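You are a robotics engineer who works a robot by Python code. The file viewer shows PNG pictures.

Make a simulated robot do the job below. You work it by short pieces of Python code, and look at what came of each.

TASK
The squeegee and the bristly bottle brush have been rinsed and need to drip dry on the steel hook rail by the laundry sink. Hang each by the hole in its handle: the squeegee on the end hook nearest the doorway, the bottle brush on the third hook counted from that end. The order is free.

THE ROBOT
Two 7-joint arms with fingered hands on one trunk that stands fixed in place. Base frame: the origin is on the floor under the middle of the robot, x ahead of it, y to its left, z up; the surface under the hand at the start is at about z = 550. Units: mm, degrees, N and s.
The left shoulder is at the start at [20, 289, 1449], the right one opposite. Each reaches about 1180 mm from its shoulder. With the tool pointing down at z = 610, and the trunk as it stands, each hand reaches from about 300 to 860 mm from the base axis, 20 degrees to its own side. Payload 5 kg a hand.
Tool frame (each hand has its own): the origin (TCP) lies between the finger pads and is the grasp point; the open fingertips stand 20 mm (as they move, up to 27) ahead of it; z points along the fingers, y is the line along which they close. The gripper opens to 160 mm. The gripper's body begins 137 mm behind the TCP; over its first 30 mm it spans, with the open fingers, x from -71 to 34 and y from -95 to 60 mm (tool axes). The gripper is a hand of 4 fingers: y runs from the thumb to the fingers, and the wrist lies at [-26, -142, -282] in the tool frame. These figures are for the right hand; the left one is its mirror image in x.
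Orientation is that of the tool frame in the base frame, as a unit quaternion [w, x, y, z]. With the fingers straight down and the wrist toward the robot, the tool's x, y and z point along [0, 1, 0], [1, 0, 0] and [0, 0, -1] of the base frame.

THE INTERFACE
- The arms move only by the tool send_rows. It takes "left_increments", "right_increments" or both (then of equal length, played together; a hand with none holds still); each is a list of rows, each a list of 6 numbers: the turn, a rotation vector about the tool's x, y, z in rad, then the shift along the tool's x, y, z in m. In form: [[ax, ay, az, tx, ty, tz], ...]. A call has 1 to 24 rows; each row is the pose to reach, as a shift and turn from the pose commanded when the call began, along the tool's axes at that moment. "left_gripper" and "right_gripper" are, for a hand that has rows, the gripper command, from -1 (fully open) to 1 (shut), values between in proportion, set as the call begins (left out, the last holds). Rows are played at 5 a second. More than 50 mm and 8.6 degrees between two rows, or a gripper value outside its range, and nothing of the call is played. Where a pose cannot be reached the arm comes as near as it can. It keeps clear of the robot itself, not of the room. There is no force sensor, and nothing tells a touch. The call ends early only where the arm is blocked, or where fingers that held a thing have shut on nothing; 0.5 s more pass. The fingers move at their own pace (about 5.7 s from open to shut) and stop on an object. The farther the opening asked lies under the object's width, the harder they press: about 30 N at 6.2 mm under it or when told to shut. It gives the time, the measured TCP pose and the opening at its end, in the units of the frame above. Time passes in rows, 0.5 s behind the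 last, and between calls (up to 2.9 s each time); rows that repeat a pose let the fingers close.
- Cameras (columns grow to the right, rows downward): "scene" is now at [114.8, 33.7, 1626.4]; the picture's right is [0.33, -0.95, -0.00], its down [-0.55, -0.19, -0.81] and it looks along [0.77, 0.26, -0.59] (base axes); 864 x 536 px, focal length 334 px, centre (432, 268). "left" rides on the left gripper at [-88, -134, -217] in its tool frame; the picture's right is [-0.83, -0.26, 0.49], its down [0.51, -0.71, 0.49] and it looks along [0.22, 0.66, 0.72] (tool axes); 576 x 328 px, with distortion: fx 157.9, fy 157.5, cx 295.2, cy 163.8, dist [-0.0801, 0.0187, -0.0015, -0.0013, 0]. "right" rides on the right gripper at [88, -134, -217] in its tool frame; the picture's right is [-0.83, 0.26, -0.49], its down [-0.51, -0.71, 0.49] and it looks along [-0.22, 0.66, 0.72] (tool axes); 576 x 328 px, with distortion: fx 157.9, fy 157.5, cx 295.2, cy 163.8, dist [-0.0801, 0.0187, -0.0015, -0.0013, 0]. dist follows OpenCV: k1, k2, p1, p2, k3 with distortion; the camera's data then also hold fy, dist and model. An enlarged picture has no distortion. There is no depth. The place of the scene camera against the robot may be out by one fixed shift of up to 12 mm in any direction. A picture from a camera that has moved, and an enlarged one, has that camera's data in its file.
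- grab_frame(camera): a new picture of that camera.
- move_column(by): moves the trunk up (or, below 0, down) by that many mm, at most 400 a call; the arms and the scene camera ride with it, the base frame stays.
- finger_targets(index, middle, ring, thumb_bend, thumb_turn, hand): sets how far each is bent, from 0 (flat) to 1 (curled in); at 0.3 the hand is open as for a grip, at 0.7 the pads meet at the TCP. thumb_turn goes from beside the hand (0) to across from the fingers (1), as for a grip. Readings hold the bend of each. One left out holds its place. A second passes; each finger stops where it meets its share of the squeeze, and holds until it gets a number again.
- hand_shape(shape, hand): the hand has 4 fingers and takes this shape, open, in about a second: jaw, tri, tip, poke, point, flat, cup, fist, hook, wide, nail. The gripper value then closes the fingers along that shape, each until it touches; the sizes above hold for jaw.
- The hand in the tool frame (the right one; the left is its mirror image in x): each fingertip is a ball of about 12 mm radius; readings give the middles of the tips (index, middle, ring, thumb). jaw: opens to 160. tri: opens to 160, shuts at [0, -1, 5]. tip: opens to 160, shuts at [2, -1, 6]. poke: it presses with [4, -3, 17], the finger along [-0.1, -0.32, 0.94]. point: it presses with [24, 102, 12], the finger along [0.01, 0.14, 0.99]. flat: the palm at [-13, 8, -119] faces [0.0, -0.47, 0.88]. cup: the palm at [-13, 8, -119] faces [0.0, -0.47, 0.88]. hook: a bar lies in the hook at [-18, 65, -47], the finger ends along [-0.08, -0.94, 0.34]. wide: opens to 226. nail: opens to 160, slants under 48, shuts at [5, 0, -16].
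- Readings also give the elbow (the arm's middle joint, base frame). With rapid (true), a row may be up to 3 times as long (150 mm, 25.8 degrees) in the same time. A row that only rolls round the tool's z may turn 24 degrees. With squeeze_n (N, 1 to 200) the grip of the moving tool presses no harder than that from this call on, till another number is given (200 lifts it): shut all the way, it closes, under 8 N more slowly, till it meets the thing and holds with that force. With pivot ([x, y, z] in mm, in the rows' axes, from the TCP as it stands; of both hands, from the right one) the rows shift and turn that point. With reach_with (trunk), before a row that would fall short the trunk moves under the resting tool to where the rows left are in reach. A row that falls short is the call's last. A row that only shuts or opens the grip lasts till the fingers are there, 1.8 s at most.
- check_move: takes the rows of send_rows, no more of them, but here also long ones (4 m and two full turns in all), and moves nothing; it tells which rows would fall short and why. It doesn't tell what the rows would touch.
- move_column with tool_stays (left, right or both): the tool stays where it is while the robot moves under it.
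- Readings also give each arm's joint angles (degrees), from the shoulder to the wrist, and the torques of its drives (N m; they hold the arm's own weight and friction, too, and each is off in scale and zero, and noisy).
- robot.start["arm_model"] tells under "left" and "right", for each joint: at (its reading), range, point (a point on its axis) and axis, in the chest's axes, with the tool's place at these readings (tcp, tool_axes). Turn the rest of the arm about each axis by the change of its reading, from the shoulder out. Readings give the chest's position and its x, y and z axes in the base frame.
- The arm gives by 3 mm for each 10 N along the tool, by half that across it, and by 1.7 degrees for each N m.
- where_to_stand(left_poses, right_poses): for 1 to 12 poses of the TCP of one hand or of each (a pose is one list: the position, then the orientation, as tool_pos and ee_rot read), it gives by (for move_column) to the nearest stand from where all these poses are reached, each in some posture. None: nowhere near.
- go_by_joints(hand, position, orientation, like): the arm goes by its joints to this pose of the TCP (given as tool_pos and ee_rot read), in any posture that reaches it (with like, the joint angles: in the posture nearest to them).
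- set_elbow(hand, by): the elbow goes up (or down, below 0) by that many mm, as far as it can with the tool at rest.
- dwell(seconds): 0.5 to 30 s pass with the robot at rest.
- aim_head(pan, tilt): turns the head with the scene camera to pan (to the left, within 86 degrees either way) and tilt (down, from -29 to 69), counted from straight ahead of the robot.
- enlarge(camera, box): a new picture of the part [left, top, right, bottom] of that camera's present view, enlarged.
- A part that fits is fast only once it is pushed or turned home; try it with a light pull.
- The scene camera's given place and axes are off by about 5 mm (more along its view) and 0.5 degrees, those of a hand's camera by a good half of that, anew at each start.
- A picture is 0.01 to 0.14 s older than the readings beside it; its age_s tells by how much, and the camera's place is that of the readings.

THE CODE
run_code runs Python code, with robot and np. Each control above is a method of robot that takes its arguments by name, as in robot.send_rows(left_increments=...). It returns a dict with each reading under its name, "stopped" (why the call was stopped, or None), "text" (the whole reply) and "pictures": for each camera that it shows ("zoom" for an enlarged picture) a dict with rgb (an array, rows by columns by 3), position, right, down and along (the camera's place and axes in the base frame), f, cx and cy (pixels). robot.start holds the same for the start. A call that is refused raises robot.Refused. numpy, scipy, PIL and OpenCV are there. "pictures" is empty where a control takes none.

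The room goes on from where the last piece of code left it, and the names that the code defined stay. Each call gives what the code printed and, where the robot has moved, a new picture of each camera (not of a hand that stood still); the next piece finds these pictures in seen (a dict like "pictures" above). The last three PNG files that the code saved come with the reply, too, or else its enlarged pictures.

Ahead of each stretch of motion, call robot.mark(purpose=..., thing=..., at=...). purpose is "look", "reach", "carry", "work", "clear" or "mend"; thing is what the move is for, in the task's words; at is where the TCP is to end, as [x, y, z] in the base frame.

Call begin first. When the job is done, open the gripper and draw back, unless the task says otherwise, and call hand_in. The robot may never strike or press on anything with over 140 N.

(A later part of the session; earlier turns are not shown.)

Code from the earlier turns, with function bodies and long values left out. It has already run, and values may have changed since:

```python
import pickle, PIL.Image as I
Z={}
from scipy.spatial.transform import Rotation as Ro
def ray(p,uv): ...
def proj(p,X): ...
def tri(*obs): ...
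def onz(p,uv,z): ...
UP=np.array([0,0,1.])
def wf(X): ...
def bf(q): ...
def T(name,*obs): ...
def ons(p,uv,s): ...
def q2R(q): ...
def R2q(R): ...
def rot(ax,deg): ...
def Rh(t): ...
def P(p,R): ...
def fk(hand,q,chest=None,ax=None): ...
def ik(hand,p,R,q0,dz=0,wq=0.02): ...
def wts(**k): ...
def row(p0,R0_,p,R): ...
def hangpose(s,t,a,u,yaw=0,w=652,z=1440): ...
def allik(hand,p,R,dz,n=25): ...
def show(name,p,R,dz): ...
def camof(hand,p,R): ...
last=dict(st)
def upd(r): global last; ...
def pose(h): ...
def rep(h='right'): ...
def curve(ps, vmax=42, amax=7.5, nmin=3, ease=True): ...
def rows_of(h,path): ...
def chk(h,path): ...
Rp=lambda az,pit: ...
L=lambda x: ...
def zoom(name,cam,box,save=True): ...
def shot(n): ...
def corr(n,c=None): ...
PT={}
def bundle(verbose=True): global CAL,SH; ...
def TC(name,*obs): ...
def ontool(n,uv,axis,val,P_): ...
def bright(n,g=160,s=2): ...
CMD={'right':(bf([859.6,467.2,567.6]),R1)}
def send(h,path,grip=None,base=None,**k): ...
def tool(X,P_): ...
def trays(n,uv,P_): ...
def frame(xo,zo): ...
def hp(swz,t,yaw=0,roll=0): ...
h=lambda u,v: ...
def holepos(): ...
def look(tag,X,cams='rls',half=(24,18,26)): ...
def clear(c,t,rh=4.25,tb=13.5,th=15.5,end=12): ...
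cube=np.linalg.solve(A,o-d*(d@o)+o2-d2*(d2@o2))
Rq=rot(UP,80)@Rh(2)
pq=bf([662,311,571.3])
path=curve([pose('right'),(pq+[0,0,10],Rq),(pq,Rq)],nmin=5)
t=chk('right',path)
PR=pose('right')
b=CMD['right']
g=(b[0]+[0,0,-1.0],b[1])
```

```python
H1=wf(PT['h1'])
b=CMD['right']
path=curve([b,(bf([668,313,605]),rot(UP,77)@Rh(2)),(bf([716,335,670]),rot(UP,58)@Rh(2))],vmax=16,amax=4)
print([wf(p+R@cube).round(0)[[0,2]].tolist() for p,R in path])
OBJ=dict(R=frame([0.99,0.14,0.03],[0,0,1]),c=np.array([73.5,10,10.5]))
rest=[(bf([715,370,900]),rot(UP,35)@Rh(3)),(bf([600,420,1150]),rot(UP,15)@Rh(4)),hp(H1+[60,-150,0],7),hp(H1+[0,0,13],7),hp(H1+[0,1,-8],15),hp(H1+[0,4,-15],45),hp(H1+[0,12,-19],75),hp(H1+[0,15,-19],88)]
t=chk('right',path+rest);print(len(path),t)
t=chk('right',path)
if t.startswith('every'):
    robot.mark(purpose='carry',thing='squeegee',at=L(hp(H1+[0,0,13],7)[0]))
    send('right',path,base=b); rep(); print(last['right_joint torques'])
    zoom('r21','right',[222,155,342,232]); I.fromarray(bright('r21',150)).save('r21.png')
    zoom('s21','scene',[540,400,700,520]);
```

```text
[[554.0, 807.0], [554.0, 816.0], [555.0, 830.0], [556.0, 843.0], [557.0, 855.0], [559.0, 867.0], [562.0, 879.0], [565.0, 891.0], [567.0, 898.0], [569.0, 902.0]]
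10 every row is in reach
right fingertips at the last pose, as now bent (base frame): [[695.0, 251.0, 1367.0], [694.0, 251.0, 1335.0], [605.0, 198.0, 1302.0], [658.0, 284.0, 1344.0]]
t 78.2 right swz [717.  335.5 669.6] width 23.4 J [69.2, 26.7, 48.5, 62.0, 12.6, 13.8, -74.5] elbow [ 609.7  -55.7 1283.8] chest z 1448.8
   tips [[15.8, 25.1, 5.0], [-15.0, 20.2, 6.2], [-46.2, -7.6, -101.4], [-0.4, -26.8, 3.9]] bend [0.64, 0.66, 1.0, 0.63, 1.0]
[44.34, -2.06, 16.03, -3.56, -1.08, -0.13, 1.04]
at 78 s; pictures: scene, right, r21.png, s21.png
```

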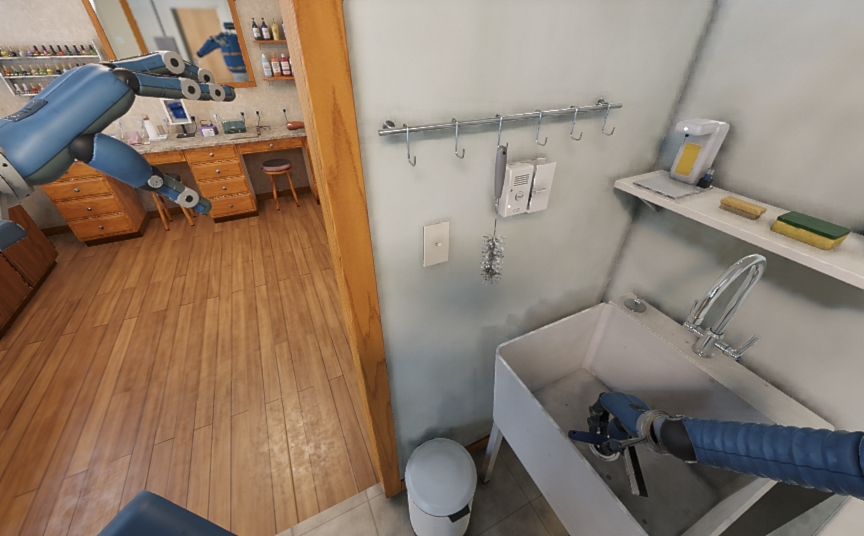

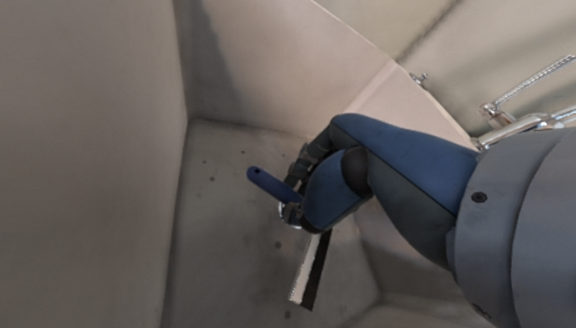

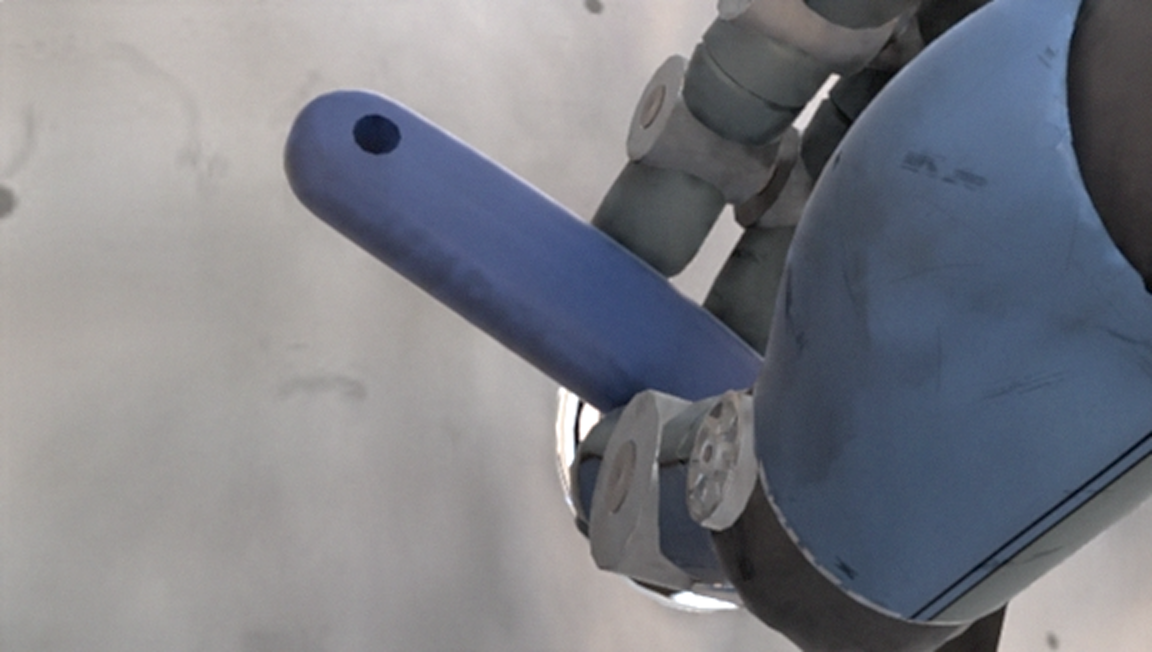

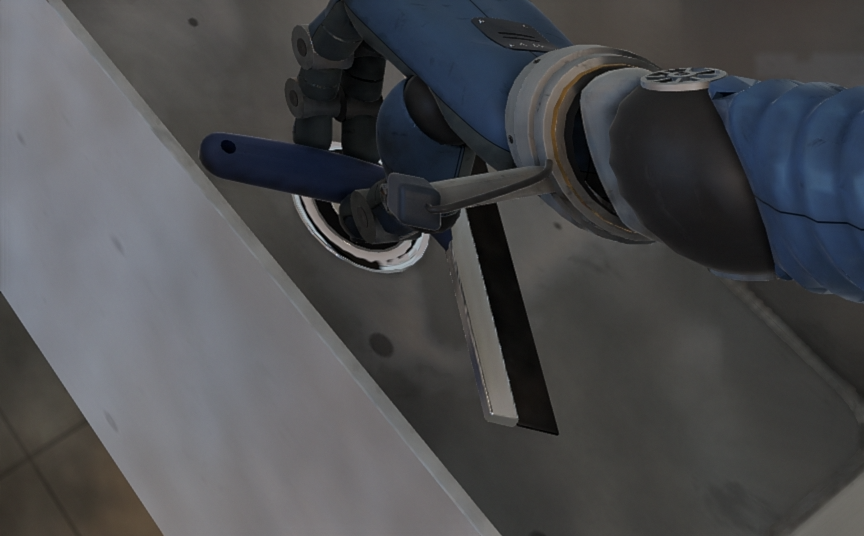

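```python
PR21=pose('right')
path=curve([PR21,(bf([715,355,960]),rot(UP,38)@Rh(3)),(bf([540,420,1250]),rot(UP,20)@Rh(5)),hp(H1+[20,-130,10],7,3),hp(H1+[0,-32,15],6)],vmax=46)
t=chk('right',path);print(len(path),t)
for p,R in path[::2]: print(wf(p).round(0),'blade',wf(p+R@[-105,115,15]).round(0),wf(p+R@[-70,-140,15]).round(0),'end',wf(p+R@[90,12,10]).round(0),'cube',wf(p+R@cube).round(0))
```

```text
24 every row is in reach
right fingertips at the last pose, as now bent (base frame): [[627.0, 181.0, 1454.0], [605.0, 160.0, 1450.0], [555.0, 141.0, 1552.0], [576.0, 200.0, 1453.0]]
[717. 337. 685.] blade [867. 377. 666.] [700. 181. 667.] end [647. 395. 678.] cube [569. 260. 917.]
[714. 342. 760.] blade [867. 369. 740.] [683. 189. 742.] end [650. 407. 753.] cube [560. 279. 992.]
[706. 350. 849.] blade [861. 360. 829.] [658. 201. 831.] end [649. 422. 843.] cube [ 547.  303. 1082.]
[691. 360. 937.] blade [846. 354. 917.] [628. 217. 919.] end [642. 437. 932.] cube [ 529.  328. 1171.]
[ 666.  372. 1023.] blade [ 819.  351. 1002.] [ 589.  236. 1004.] end [ 625.  454. 1019.] cube [ 503.  355. 1257.]
[ 628.  387. 1104.] blade [ 779.  352. 1082.] [ 539.  259. 1084.] end [ 595.  472. 1100.] cube [ 465.  383. 1338.]
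[ 580.  403. 1178.] blade [ 727.  357. 1155.] [ 481.  283. 1157.] end [ 553.  491. 1175.] cube [ 418.  410. 1413.]
[ 526.  418. 1249.] blade [ 670.  362. 1225.] [ 419.  305. 1227.] end [ 505.  507. 1248.] cube [ 365.  433. 1485.]
[ 466.  430. 1315.] blade [ 606.  366. 1290.] [ 352.  324. 1292.] end [ 451.  520. 1315.] cube [ 307.  451. 1552.]
[ 400.  442. 1376.] blade [ 537.  371. 1350.] [ 282.  342. 1350.] end [ 390.  532. 1378.] cube [ 242.  466. 1613.]
[ 337.  476. 1430.] blade [ 470.  398. 1402.] [ 213.  383. 1402.] end [ 331.  567. 1432.] cube [ 180.  505. 1666.]
[ 300.  535. 1454.] blade [ 429.  451. 1428.] [ 172.  448. 1427.] end [ 298.  626. 1457.] cube [ 144.  572. 1691.]
at 78 s; pictures: scene
```

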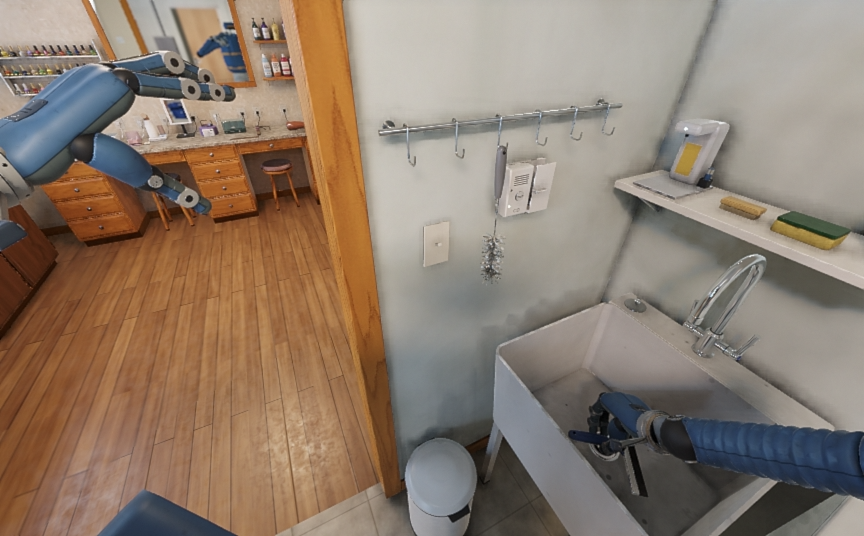

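```python
path=curve([PR21,(bf([675,362,960]),rot(UP,38)@Rh(3)),(bf([520,420,1250]),rot(UP,20)@Rh(5)),hp(H1+[20,-130,10],7,3),hp(H1+[0,-32,15],6)],vmax=46)
t=chk('right',path);print(len(path),t)
for p,R in path[4:12]: print('blade',wf(p+R@[-105,115,15]).round(0),wf(p+R@[-70,-140,15]).round(0))
if t.startswith('every'):
    send('right',path); rep(); holepos()
    look('22',bf(H1+[0,-14,4]),half=(28,28,34))
```

```text
24 every row is in reach
right fingertips at the last pose, as now bent (base frame): [[627.0, 181.0, 1454.0], [605.0, 160.0, 1450.0], [555.0, 141.0, 1552.0], [576.0, 200.0, 1453.0]]
blade [841. 364. 824.] [639. 204. 825.]
blade [831. 361. 867.] [621. 212. 868.]
blade [820. 359. 909.] [603. 220. 911.]
blade [807. 357. 951.] [583. 229. 953.]
blade [792. 356. 992.] [562. 239. 994.]
blade [ 774.  355. 1033.] [ 540.  249. 1035.]
blade [ 754.  356. 1072.] [ 516.  260. 1074.]
blade [ 732.  357. 1110.] [ 489.  271. 1112.]
t 83.6 right swz [ 297.1  549.2 1458.8] width 23.7 J [137.1, -9.0, 75.4, 78.2, 103.4, 92.9, -62.0] elbow [ 361.7   93.2 1763.8] chest z 1447.4
   tips [[15.8, 25.1, 5.0], [-15.0, 20.2, 6.2], [-46.5, -6.5, -102.8], [-0.4, -26.8, 3.9]] bend [0.64, 0.66, 1.0, 0.63, 1.0]
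hole swz [ 296.9  624.1 1457.8] handle axis [0.003, 0.995, 0.098] hole axis [-0.003, 0.098, -0.995]
at 84 s; pictures: scene, right, r22.png, l22.png, s22.png
```

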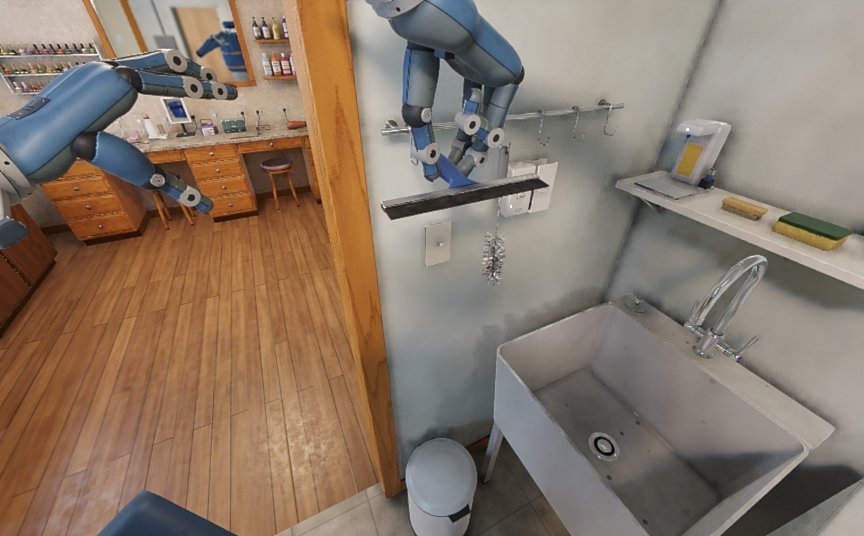

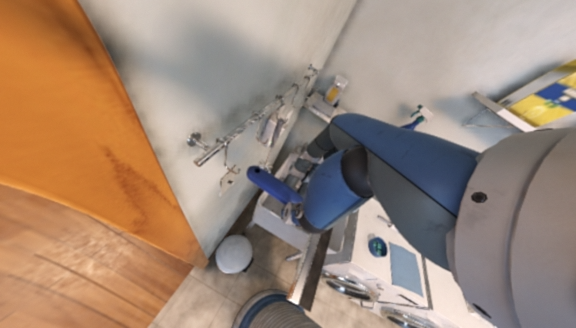

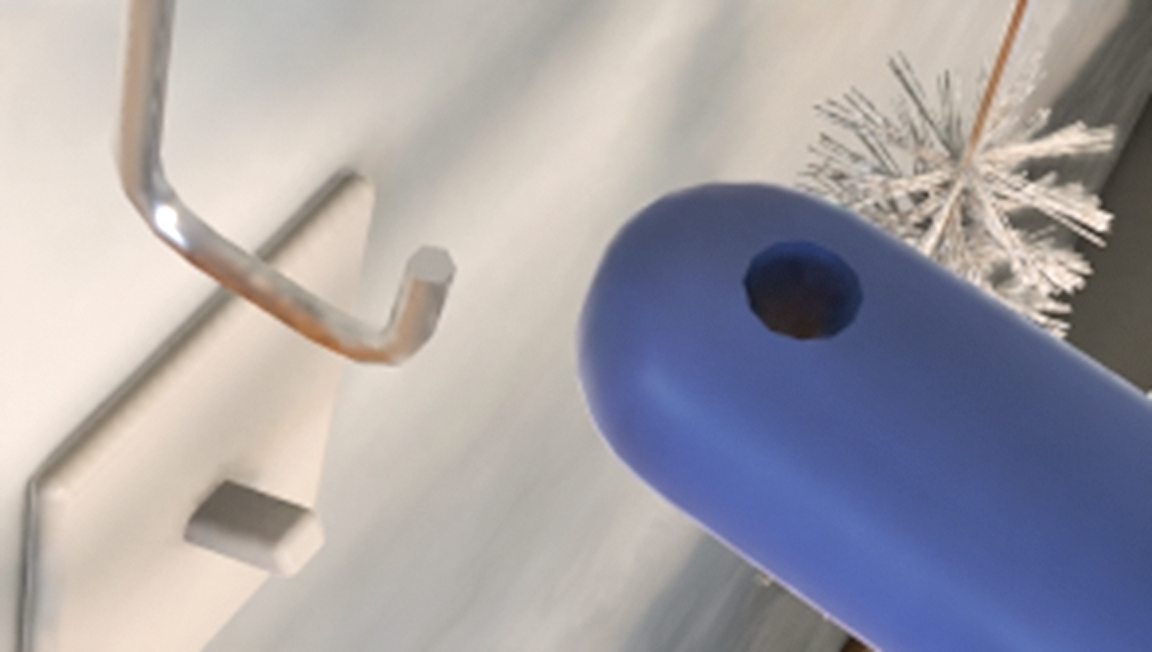

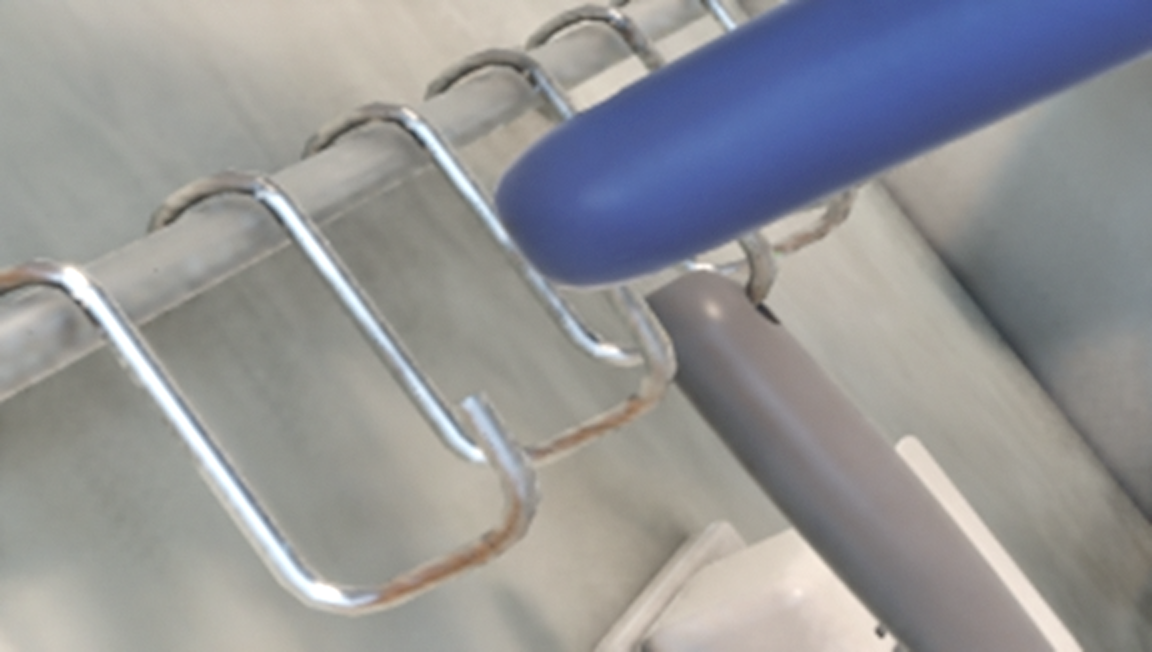

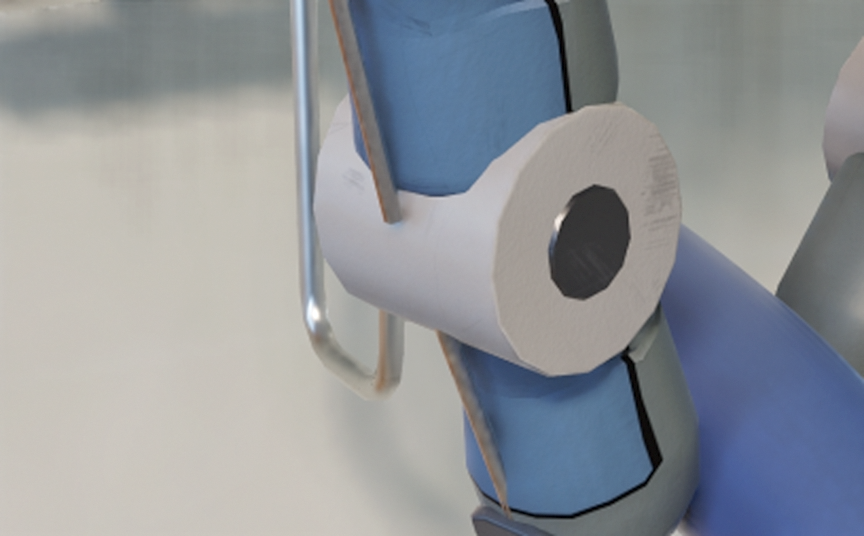

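```python
PR22=pose('right')
tip=TC('tip',('r22',h(433,265)),('l22',h(469,399)))
cl=corr('l22');cr=corr('r22')
a=ons(cl,h(469,399),wf(tip)[0]); tipr=onz(cr,h(433,265),a[2]); off=bf(a)-tipr; print('tip by right',wf(tipr),'left-right offset',wf(off))
im=Z['l22']['rgb'].astype(float);mask=(im[...,2]-im[...,0])
from scipy.ndimage import map_coordinates
o,d=ray(cr,h(802,290))
for z in np.arange(1468,1459,-0.5):
    X=o+d*(z-o[2])/d[2];uv=proj(cl,X+off);print(z,wf(X)-wf(tipr),uv*2+.5,map_coordinates(mask,[[uv[1]],[uv[0]]],order=1))
for uv in [(497,205),(522,262),(580,115),(660,69),(775,5),(640,277),(700,254),(900,166),(1100,76)]: print(uv,ons(cl,h(*uv),297)-a)
zoom('s22b','scene',[370,140,560,240]);zoom('l22b','left',[385,60,520,160]);zoom('r22b','right',[250,225,370,320]);
```

```text
tip swz [ 293.4  654.9 1442.6] err [0.6 0.6]
tip by right [ 293.3  655.5 1442.5] left-right offset [ 0.  -1.1  0. ]
1468.0 [  0.9 -29.9  25.5] [602.1 103.7] [31.9]
1467.5 [  1.2 -29.8  25. ] [604.3 107.1] [49.8]
1467.0 [  1.5 -29.7  24.5] [606.4 110.4] [56.8]
1466.5 [  1.8 -29.6  24. ] [608.6 113.7] [61.3]
1466.0 [  2.2 -29.6  23.5] [610.7 117.1] [64.4]
1465.5 [  2.5 -29.5  23. ] [612.9 120.4] [66.]
1465.0 [  2.8 -29.4  22.5] [615.  123.7] [66.3]
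1464.5 [  3.1 -29.3  22. ] [617.2 127.1] [66.5]
1464.0 [  3.5 -29.2  21.5] [619.3 130.4] [66.]
1463.5 [  3.8 -29.1  21. ] [621.4 133.7] [67.]
1463.0 [  4.1 -29.   20.5] [623.6 137. ] [67.]
1462.5 [  4.5 -28.9  20. ] [625.7 140.3] [67.9]
1462.0 [  4.8 -28.9  19.5] [627.8 143.6] [69.7]
1461.5 [  5.1 -28.8  19. ] [630.  146.9] [70.2]
1461.0 [  5.4 -28.7  18.5] [632.1 150.2] [72.]
1460.5 [  5.8 -28.6  18. ] [634.2 153.5] [73.5]
1460.0 [  6.1 -28.5  17.5] [636.4 156.8] [74.3]
1459.5 [  6.4 -28.4  17. ] [638.5 160.1] [75.]
(497, 205) [  3.6 -14.3  20.6]
(522, 262) [  3.6 -12.8  12.5]
(580, 115) [  3.6 -27.   25.6]
(660, 69) [  3.6 -36.1  25.7]
(775, 5) [  3.6 -48.6  25.7]
(640, 277) [  3.6 -21.8   3.9]
(700, 254) [  3.6 -28.1   3. ]
(900, 166) [  3.6 -48.6   1.5]
(1100, 76) [  3.6 -67.5   0.4]
at 84 s; pictures: s22b.png, l22b.png, r22b.png
```

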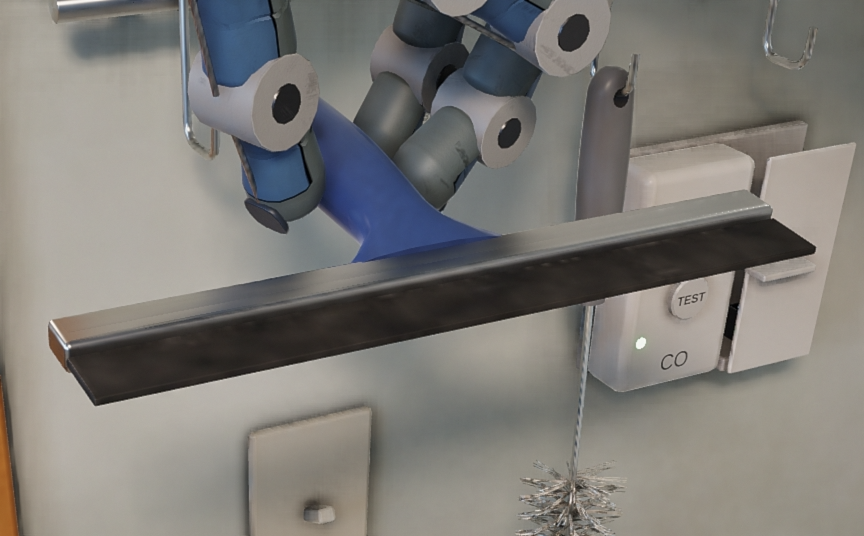

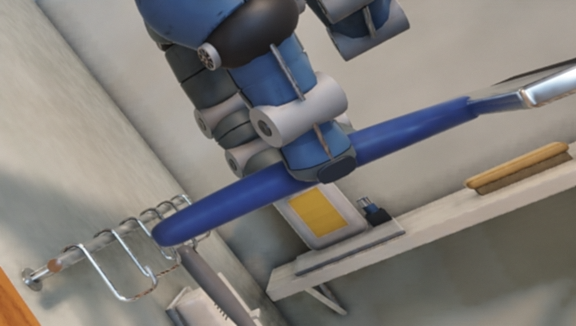

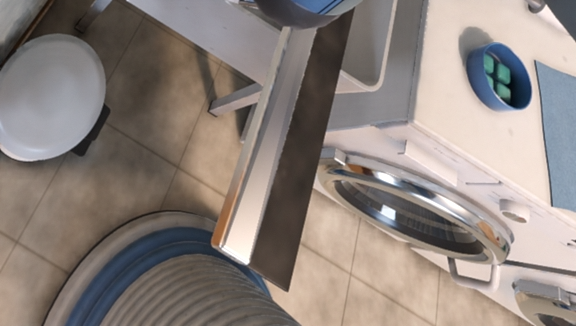

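```python
kA=TC('rubber near corner',('s22b',(97,403)),('r22b',(288,291)))
cA=TC('steel near corner',('s22b',(67,349)),('r22b',(249,264)))
cB=TC('steel near back corner',('s22b',(52,322)),('r22b',(220,246)),('l22b',(524,90)))
cs=corr('s22b')
for Lb in (245,250,255):
    o,d=ray(cs,(815,248)); v=kA-o; k=v@d+np.sqrt(Lb**2-(v@v-(v@d)**2)); print(Lb,wf(o+d*k),wf(o+d*k-kA))
print('blade length earlier',np.linalg.norm(onz(corr('r1_sink'),(279,119),556)-onz(corr('r1_sink'),(339,286),556)))
cl2=corr('l22b')
for uv in [(152,237),(172,214),(184,241),(250,174),(262,206),(400,117),(410,140),(465,97),(474,117)]: print(uv,ons(cl2,uv,294)-a)
o,d=ray(cr,h(802,290));top=o+d*(1467.8-o[2])/d[2]
print('hole rim',[wf(onz(cr,h(*uv),1467.8)-top) for uv in [(743,283),(862,296),(795,240),(808,339),(758,252),(846,326)]])
for tb,th in ((21.5,22.3),(16,16)):
  print(tb)
  for t in range(5,91,7):
    g=[(clear(np.array([w_,z_]),t,4.25,tb,th,15.5),w_,z_) for w_ in np.arange(-2,17,0.4) for z_ in np.arange(-22,-1,0.4)]
    ok=np.array([x[1:] for x in g if x[0]>-0.2]);print(t,'range',(ok.min(0),ok.max(0)) if len(ok) else None)
```

```text
rubber near corner swz [ 171.3  459.6 1434.7] err [0.2 0.2]
steel near corner swz [ 171.7  481.9 1440.9] err [0. 0.]
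steel near back corner swz [ 171.8  495.3 1443.9] err [0.6 1.5 1.5]
245 [ 416.3  454.9 1437.1] [244.9  -4.7   2.4]
250 [ 421.3  459.7 1434.5] [250.    0.1  -0.2]
255 [ 426.3  464.4 1432. ] [254.9   4.8  -2.7]
blade length earlier 249.147750642344
(152, 237) [  0.6 -14.1  18.1]
(172, 214) [  0.6 -32.6  26.2]
(184, 241) [  0.6 -28.5   4.1]
(250, 174) [  0.6 -79.2  24.1]
(262, 206) [  0.6 -73.9   1.2]
(400, 117) [   0.6 -142.6   11. ]
(410, 140) [   0.6 -139.7   -3.3]
(465, 97) [   0.6 -163.4    4.3]
(474, 117) [   0.6 -161.    -7.5]
hole rim [array([-2.4,  3.9,  0. ]), array([ 2.5, -4. ,  0. ]), array([3.6, 3. , 0. ]), array([-3.5, -2.8,  0. ]), array([0.8, 4.6, 0. ]), array([-0.6, -4.5,  0. ])]
21.5
5 range (array([-2. , -6.8]), array([ 3.2, -1.2]))
12 range (array([-2. , -7.6]), array([ 2.8, -1.2]))
19 range (array([-2. , -8.4]), array([ 2.4, -1.2]))
26 range (array([-2. , -9.6]), array([ 2.4, -1.2]))
33 range None
40 range None
47 range None
54 range None
61 range None
68 range None
75 range (array([ 12. , -17.6]), array([ 12. , -17.6]))
82 range (array([ 12.8, -18.4]), array([ 14. , -16.8]))
89 range (array([ 14. , -18.4]), array([ 15.6, -16.8]))
16
5 range (array([-2. , -9.6]), array([ 3.2, -1.2]))
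12 range (array([ -2. , -10.4]), array([ 3.2, -1.2]))
19 range (array([ -2. , -11.2]), array([ 3.6, -1.2]))
26 range (array([ -2., -12.]), array([ 3.6, -1.2]))
33 range (array([ -2. , -12.8]), array([ 3.6, -1.2]))
40 range (array([  4., -14.]), array([  4.4, -13.6]))
47 range (array([  5.2, -14.8]), array([  5.2, -14.8]))
54 range (array([  6.4, -16. ]), array([  7.2, -15.6]))
61 range (array([  7.2, -17.2]), array([  8.4, -16.4]))
68 range (array([  8.4, -18. ]), array([ 12. , -16.8]))
75 range (array([  9.2, -19.2]), array([ 14.8, -16.8]))
82 range (array([ 10., -20.]), array([ 16.8, -16.4]))
89 range (array([ 11.2, -20.8]), array([ 16.8, -16.8]))
at 84 s; pictures: none, as the robot has not moved
```

```python
TIP=wf(tipr)
OBJ=dict(R=PR22[1].T@Rh(2.6),c=tool(bf(TIP+[1.0,-29.4,14.3]),PR22));print(OBJ['c'])
path=curve([PR22,hp(TIP+[0.3,-12,17],4),hp(TIP+[0,-1.0,15],5)],nmin=6)
robot.mark(purpose='carry',thing='squeegee',at=L(path[-1][0]))
send('right',path); rep(); holepos()
look('23',bf(TIP+[0,4,4]),half=(28,28,34))
```

```text
[75.6  7.7 11.7]
t 86.3 right swz [ 296.6  577.2 1454.3] width 23.7 J [136.1, -10.7, 74.7, 75.9, 101.3, 90.7, -60.8] elbow [ 353.6  105.3 1753.5] chest z 1447.4
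   tips [[15.8, 25.1, 5.0], [-15.0, 20.2, 6.2], [-46.5, -6.5, -102.8], [-0.4, -26.8, 3.9]] bend [0.64, 0.66, 1.0, 0.63, 1.0]
hole swz [ 293.7  654.1 1456.2] handle axis [-0.002, 0.995, 0.095] hole axis [0.002, 0.095, -0.995]
at 86 s; pictures: scene, right, r23.png, l23.png, s23.png
```

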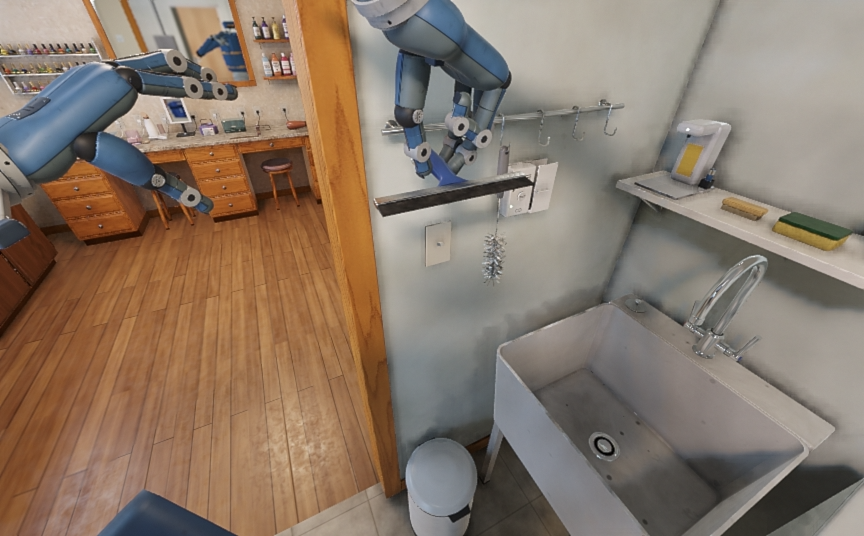

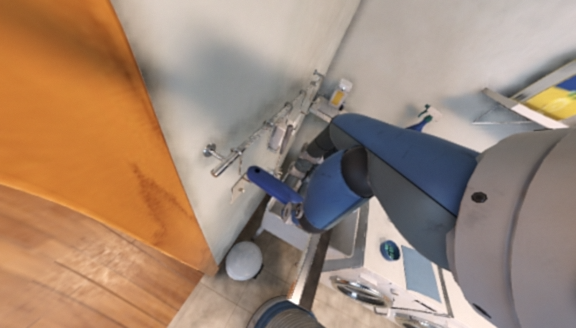

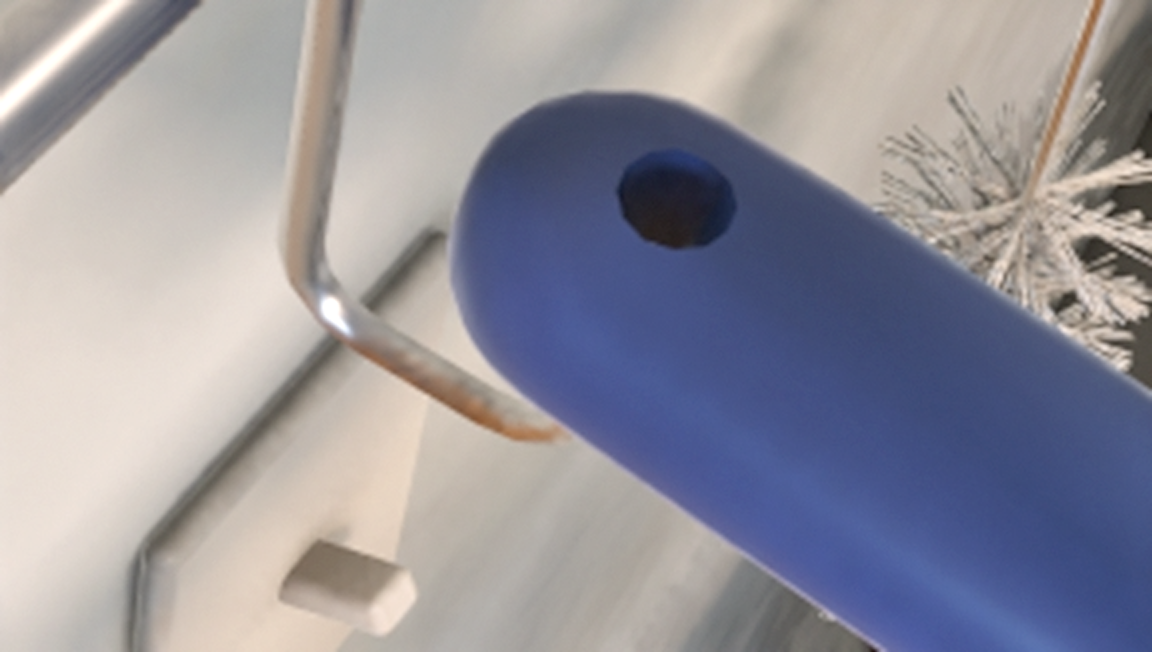

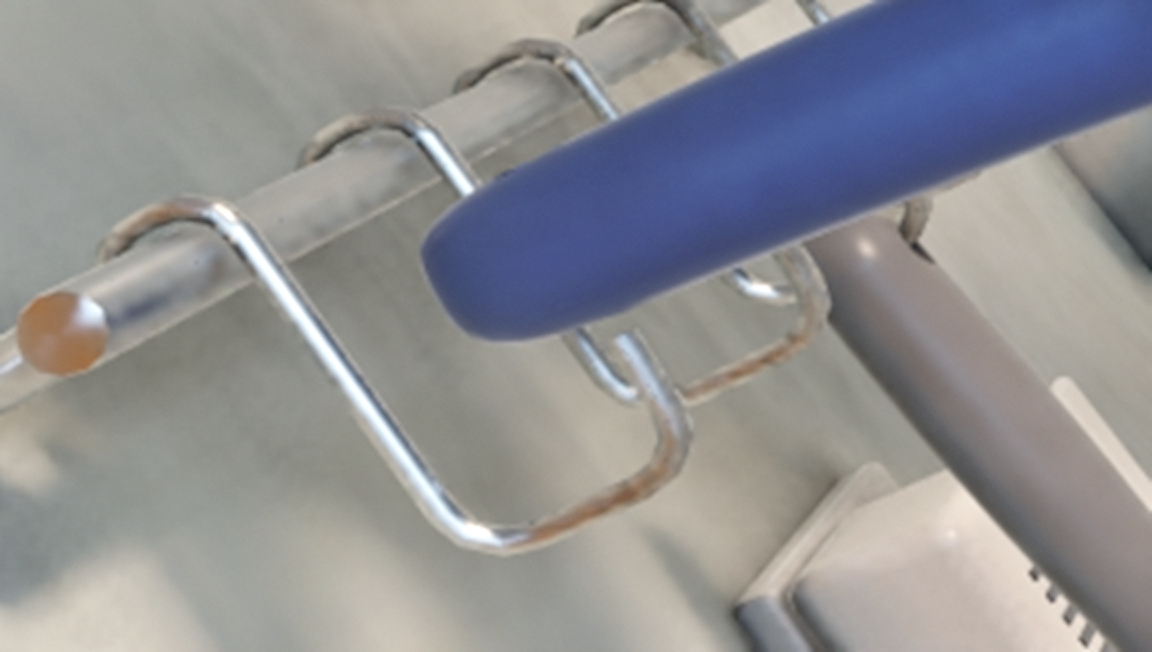

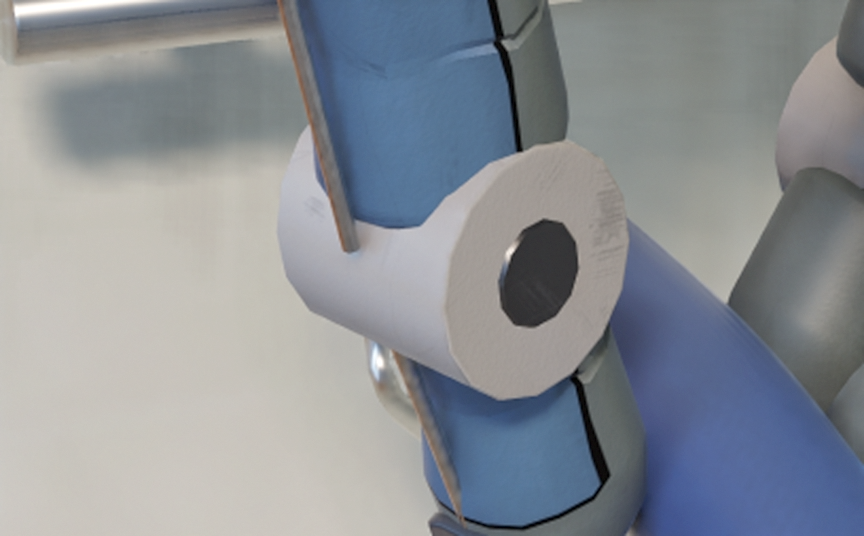

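```python
cl=corr('l23');cr=corr('r23')
a=ons(cl,h(621,336),TIP[0]);print(a)
for uv in [(505,174),(421,257),(452,318),(612,315)]: print(uv,ons(cl,h(*uv),TIP[0])-a)
ref22=[onz(corr('r22'),h(*uv),TIP[2]-17) for uv in [(169,222),(350,358)]]
ref23=[onz(cr,h(*uv),TIP[2]-17) for uv in [(334,312),(515,441)]]
print([wf(y-x) for x,y in zip(ref22,ref23)])
sh=np.mean([y-x for x,y in zip(ref22,ref23)],0)
ztop=(ons(cl,h(505,174),TIP[0])-a)[2]
print('hole top rel',wf(onz(cr,h(676,198.5),TIP[2]+ztop)-sh)-TIP)
```

```text
[ 293.3  654.4 1442.8]
(505, 174) [ 0.  -0.3 25.8]
(421, 257) [ 0.  13.1 21.5]
(452, 318) [ 0.  14.3 12.3]
(612, 315) [-0.  -0.6  3. ]
[array([1.1, 2.2, 0. ]), array([1.1, 2.2, 0. ])]
hole top rel [-0.2 -2.6 25.8]
at 86 s; pictures: none, as the robot has not moved
```

```python
cur=hp(TIP+[-0.2,-1.4,14.4],5.2)
way=[(-1.0,11.5,5),(-0.7,8,5),(-0.3,4,5),(0,0.5,6),(0.3,-2.5,8),(0.5,-5,11)]
path=[hp(TIP+[0.3,w_,z_],t) for w_,z_,t in way]
robot.mark(purpose='carry',thing='squeegee',at=L(hp(TIP+[0,14,-19],85)[0]))
tq0=np.array(last['right_joint torques'])
send('right',path,base=cur); rep(); holepos(); print(np.array(last['right_joint torques'])-tq0)
def look2(tag):
    zoom('r'+tag,'right',[226,156,286,190],False); I.fromarray(bright('r'+tag,235)).save('r'+tag+'.png')
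    zoom('l'+tag,'left',[380,127,436,159],False); I.fromarray(bright('l'+tag,235)).save('l'+tag+'.png')
look2('24')
PRr=PR22; print('ref hole px',proj(corr('r24'),pose('right')[0]+pose('right')[1]@tool(onz(corr('r22'),h(802,290),1467.8),PR22))*2+.5)
```

```text
t 87.9 right swz [ 299.   580.4 1426.2] width 23.7 J [135.8, -8.1, 73.5, 84.3, 97.1, 84.8, -51.7] elbow [ 371.2   95.4 1758.4] chest z 1447.4
   tips [[15.8, 25.1, 5.0], [-15.0, 20.2, 6.2], [-46.5, -6.5, -102.8], [-0.4, -26.8, 3.9]] bend [0.64, 0.66, 1.0, 0.63, 1.0]
hole swz [ 295.9  656.7 1435.9] handle axis [-0.004, 0.981, 0.196] hole axis [0.003, 0.196, -0.981]
[ 2.5 -1.4  1.1 -0.3  0.1 -0.2  0. ]
ref hole px [617.7 287.4]
at 88 s; pictures: scene, right, r24.png, l24.png
```

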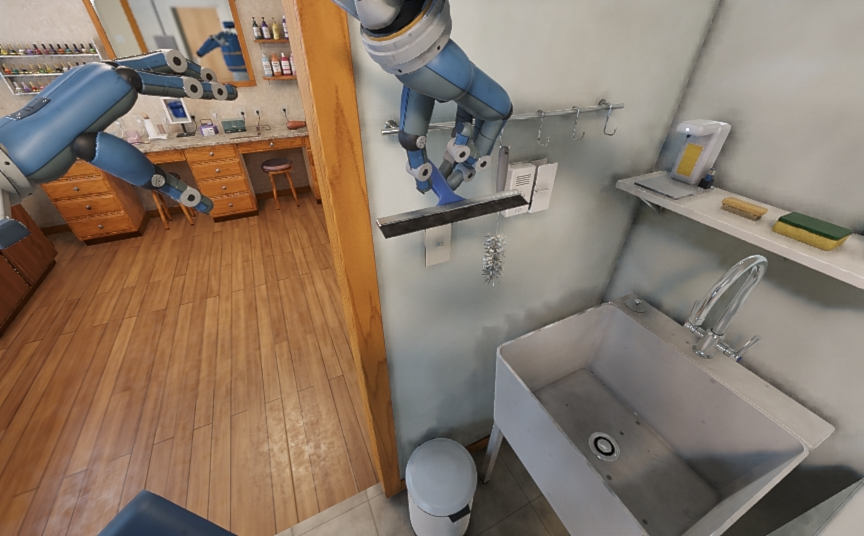

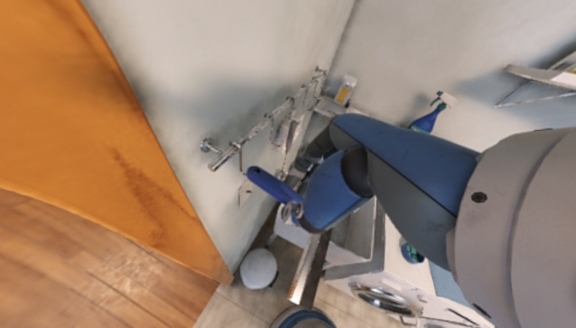

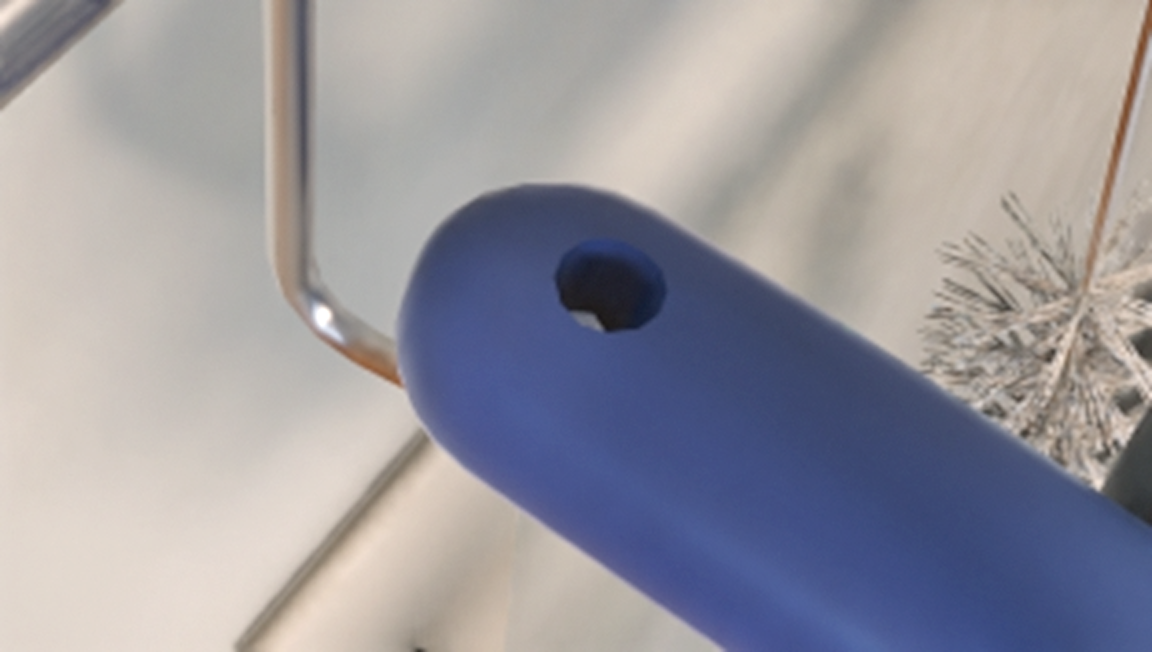

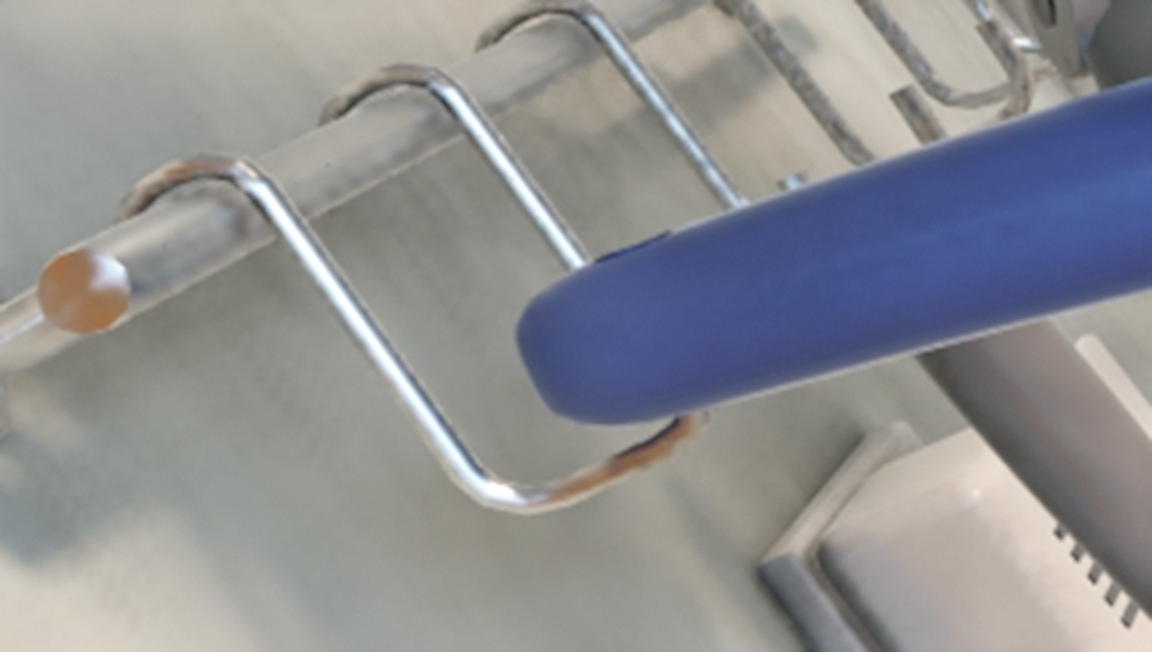

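```python
railrel=ons(corr('l23'),h(63,333),TIP[0])-ons(corr('l23'),h(621,336),TIP[0])
def lrel(n,rail,uvs):
    c=corr(n);a=ons(c,h(*rail),TIP[0])-railrel
    return [ons(c,h(*uv),TIP[0])-a for uv in uvs]
def axes(t):
    tt=np.radians(t);return np.array([0,np.cos(tt),np.sin(tt)]),np.array([0,np.sin(tt),-np.cos(tt)])
e=lrel('l24',(85,291),[(632,245),(517,335),(543,400),(685,412),(1100,92),(1100,301)]);print(e)
ex,ez=axes(11.3);cen=e[0]+11.2*ez;print(cen)
cr=corr('r24');sh=onz(cr,h(323,316),TIP[2]-17)-ref22[0]
rt=wf(onz(cr,h(610,285),TIP[2]+e[0][2])-sh)-TIP;print('top by right',rt,'tip seen',wf(onz(cr,h(585,331),TIP[2])-sh)-TIP)
```

```text
[array([ 0. , -2.2,  6.4]), array([-0. , 14.3,  2.7]), array([-0. , 16.3, -6.5]), array([  0.,   4., -16.]), array([ -0. , -48.6,  -2.7]), array([ -0. , -36.8, -24.9])]
[ 0.   0.  -4.6]
top by right [ 0.8 -2.4  6.4] tip seen [-0.1 -1.1  0. ]
at 88 s; pictures: none, as the robot has not moved
```

```python
cur=hp(TIP+[0.8,0,-4.6],11.3)
way=[(0.4,-6.3,15),(0.9,-7.8,19),(1.4,-9.1,23),(1.9,-10.3,27),(2.5,-11.4,31)]
path=[hp(TIP+[0.1,w_,z_],t) for w_,z_,t in way]
tq0=np.array(last['right_joint torques'])
send('right',path,base=cur); rep(); holepos(); print(np.array(last['right_joint torques'])-tq0)
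look2('25')
```

```text
t 89.5 right swz [ 296.5  590.5 1396.4] width 23.8 J [137.0, -4.6, 69.0, 102.5, 79.5, 73.3, -22.1] elbow [ 390.4   71.9 1762.3] chest z 1449.0
   tips [[15.8, 25.1, 5.0], [-15.0, 20.2, 6.2], [-46.5, -6.5, -102.8], [-1.4, -26.6, 4.0]] bend [0.64, 0.66, 1.0, 0.63, 1.0]
hole swz [ 293.3  659.  1431.2] handle axis [-0.006, 0.857, 0.515] hole axis [0.001, 0.515, -0.857]
[-4.4 -1.9  1.2 -1.7 -1.   1.3 -0.1]
at 89 s; pictures: scene, right, r25.png, l25.png
```

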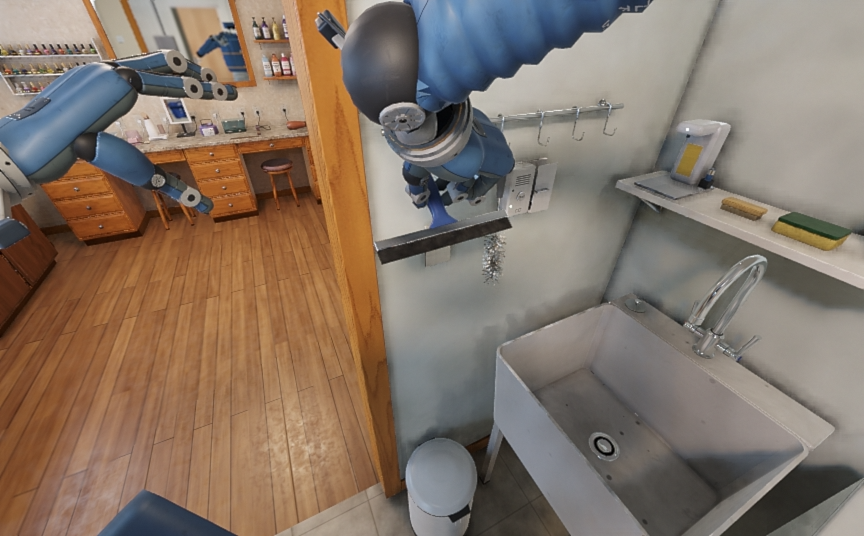

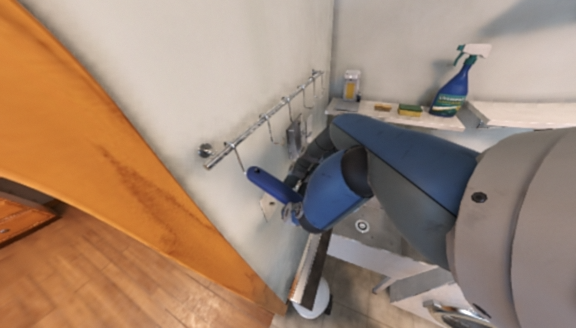

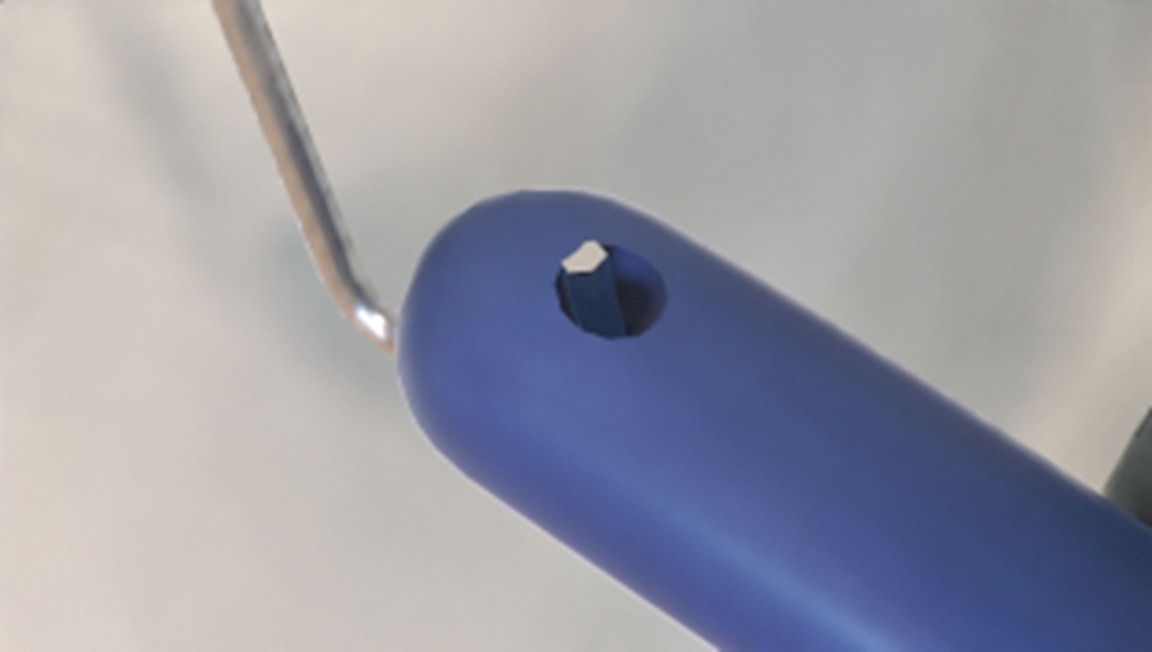

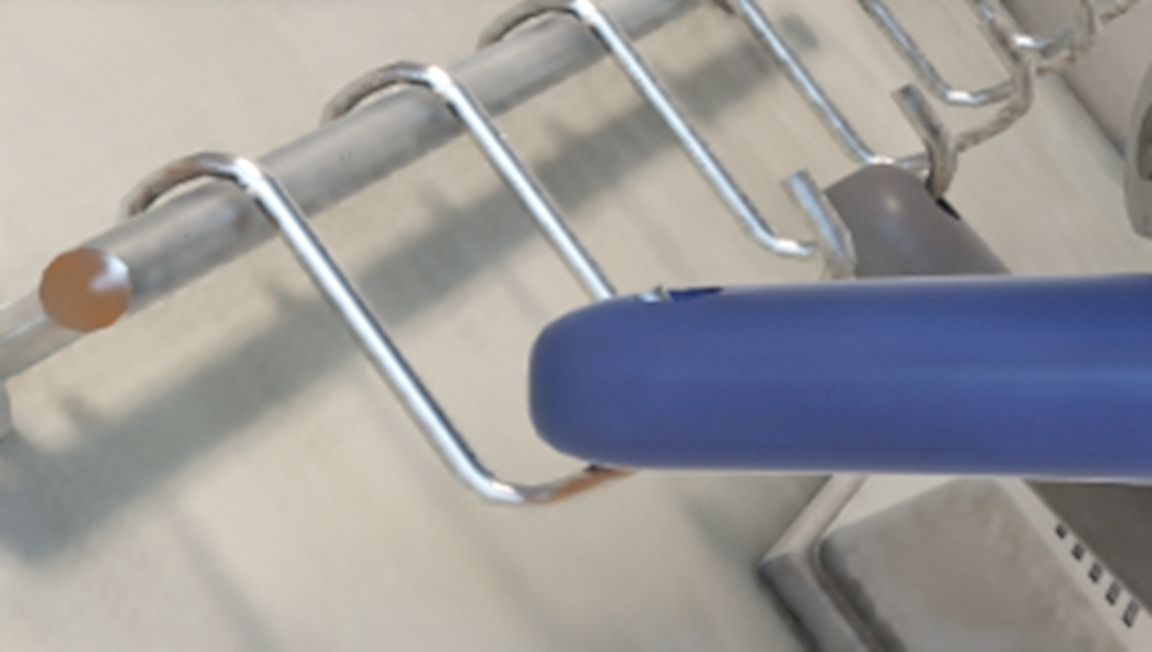

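```python
e=lrel('l25',(86,290),[(684,291),(529,383),(1100,275),(1100,481)]);print(e)
ex,ez=axes(31);cen=e[0]+11.2*ez;cen2=e[1]-15.7*ex;print(cen,cen2)
cr=corr('r25');ds=wf(onz(cr,h(611,291),TIP[2]+e[0][2])-onz(cr,h(583,256),TIP[2]));print(ds)
rel=(cen+cen2)/2;rel[0]=ds[0]
cur=hp(TIP+rel,31)
way=[(3.1,-12.6,35),(3.8,-13.6,39),(4.5,-14.4,43),(5.2,-15.0,47),(6.0,-15.6,51)]
path=[hp(TIP+[0,w_,z_],t) for w_,z_,t in way]
t=chk('right',path);print(t)
if t.startswith('every') and np.linalg.norm(rel-[0,2.5,-11.4])<2.5:
    tq0=np.array(last['right_joint torques'])
    send('right',path,base=cur); rep(); holepos(); print(np.array(last['right_joint torques'])-tq0)
    look2('26')
```

```text
[array([-0. , -3.6, -2. ]), array([-0. , 16.7, -3.8]), array([ -0. , -38.1, -22.2]), array([ -0. , -26.2, -44.6])]
[ -0.    2.2 -11.6] [ -0.    3.2 -11.8]
[-1.3 -3.1 -2. ]
every row is in reach
right fingertips at the last pose, as now bent (base frame): [[665.0, 221.0, 1382.0], [653.0, 210.0, 1357.0], [561.0, 147.0, 1390.0], [620.0, 246.0, 1364.0]]
t 91.0 right swz [ 297.9  610.5 1370.6] width 24.3 J [133.8, -7.2, 62.4, 112.2, 54.8, 74.4, 9.7] elbow [ 391.4  100.8 1746.9] chest z 1449.0
   tips [[15.4, 24.2, 5.6], [-15.0, 20.2, 6.2], [-46.5, -6.5, -102.8], [-1.4, -26.6, 4.0]] bend [0.64, 0.66, 1.0, 0.63, 1.0]
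hole swz [ 294.9  663.  1426.7] handle axis [-0.003, 0.631, 0.776] hole axis [-0.002, 0.776, -0.631]
[ 1.7  0.2  0.5  2.2  0.5  1.6 -0.1]
at 91 s; pictures: scene, right, r26.png, l26.png
```

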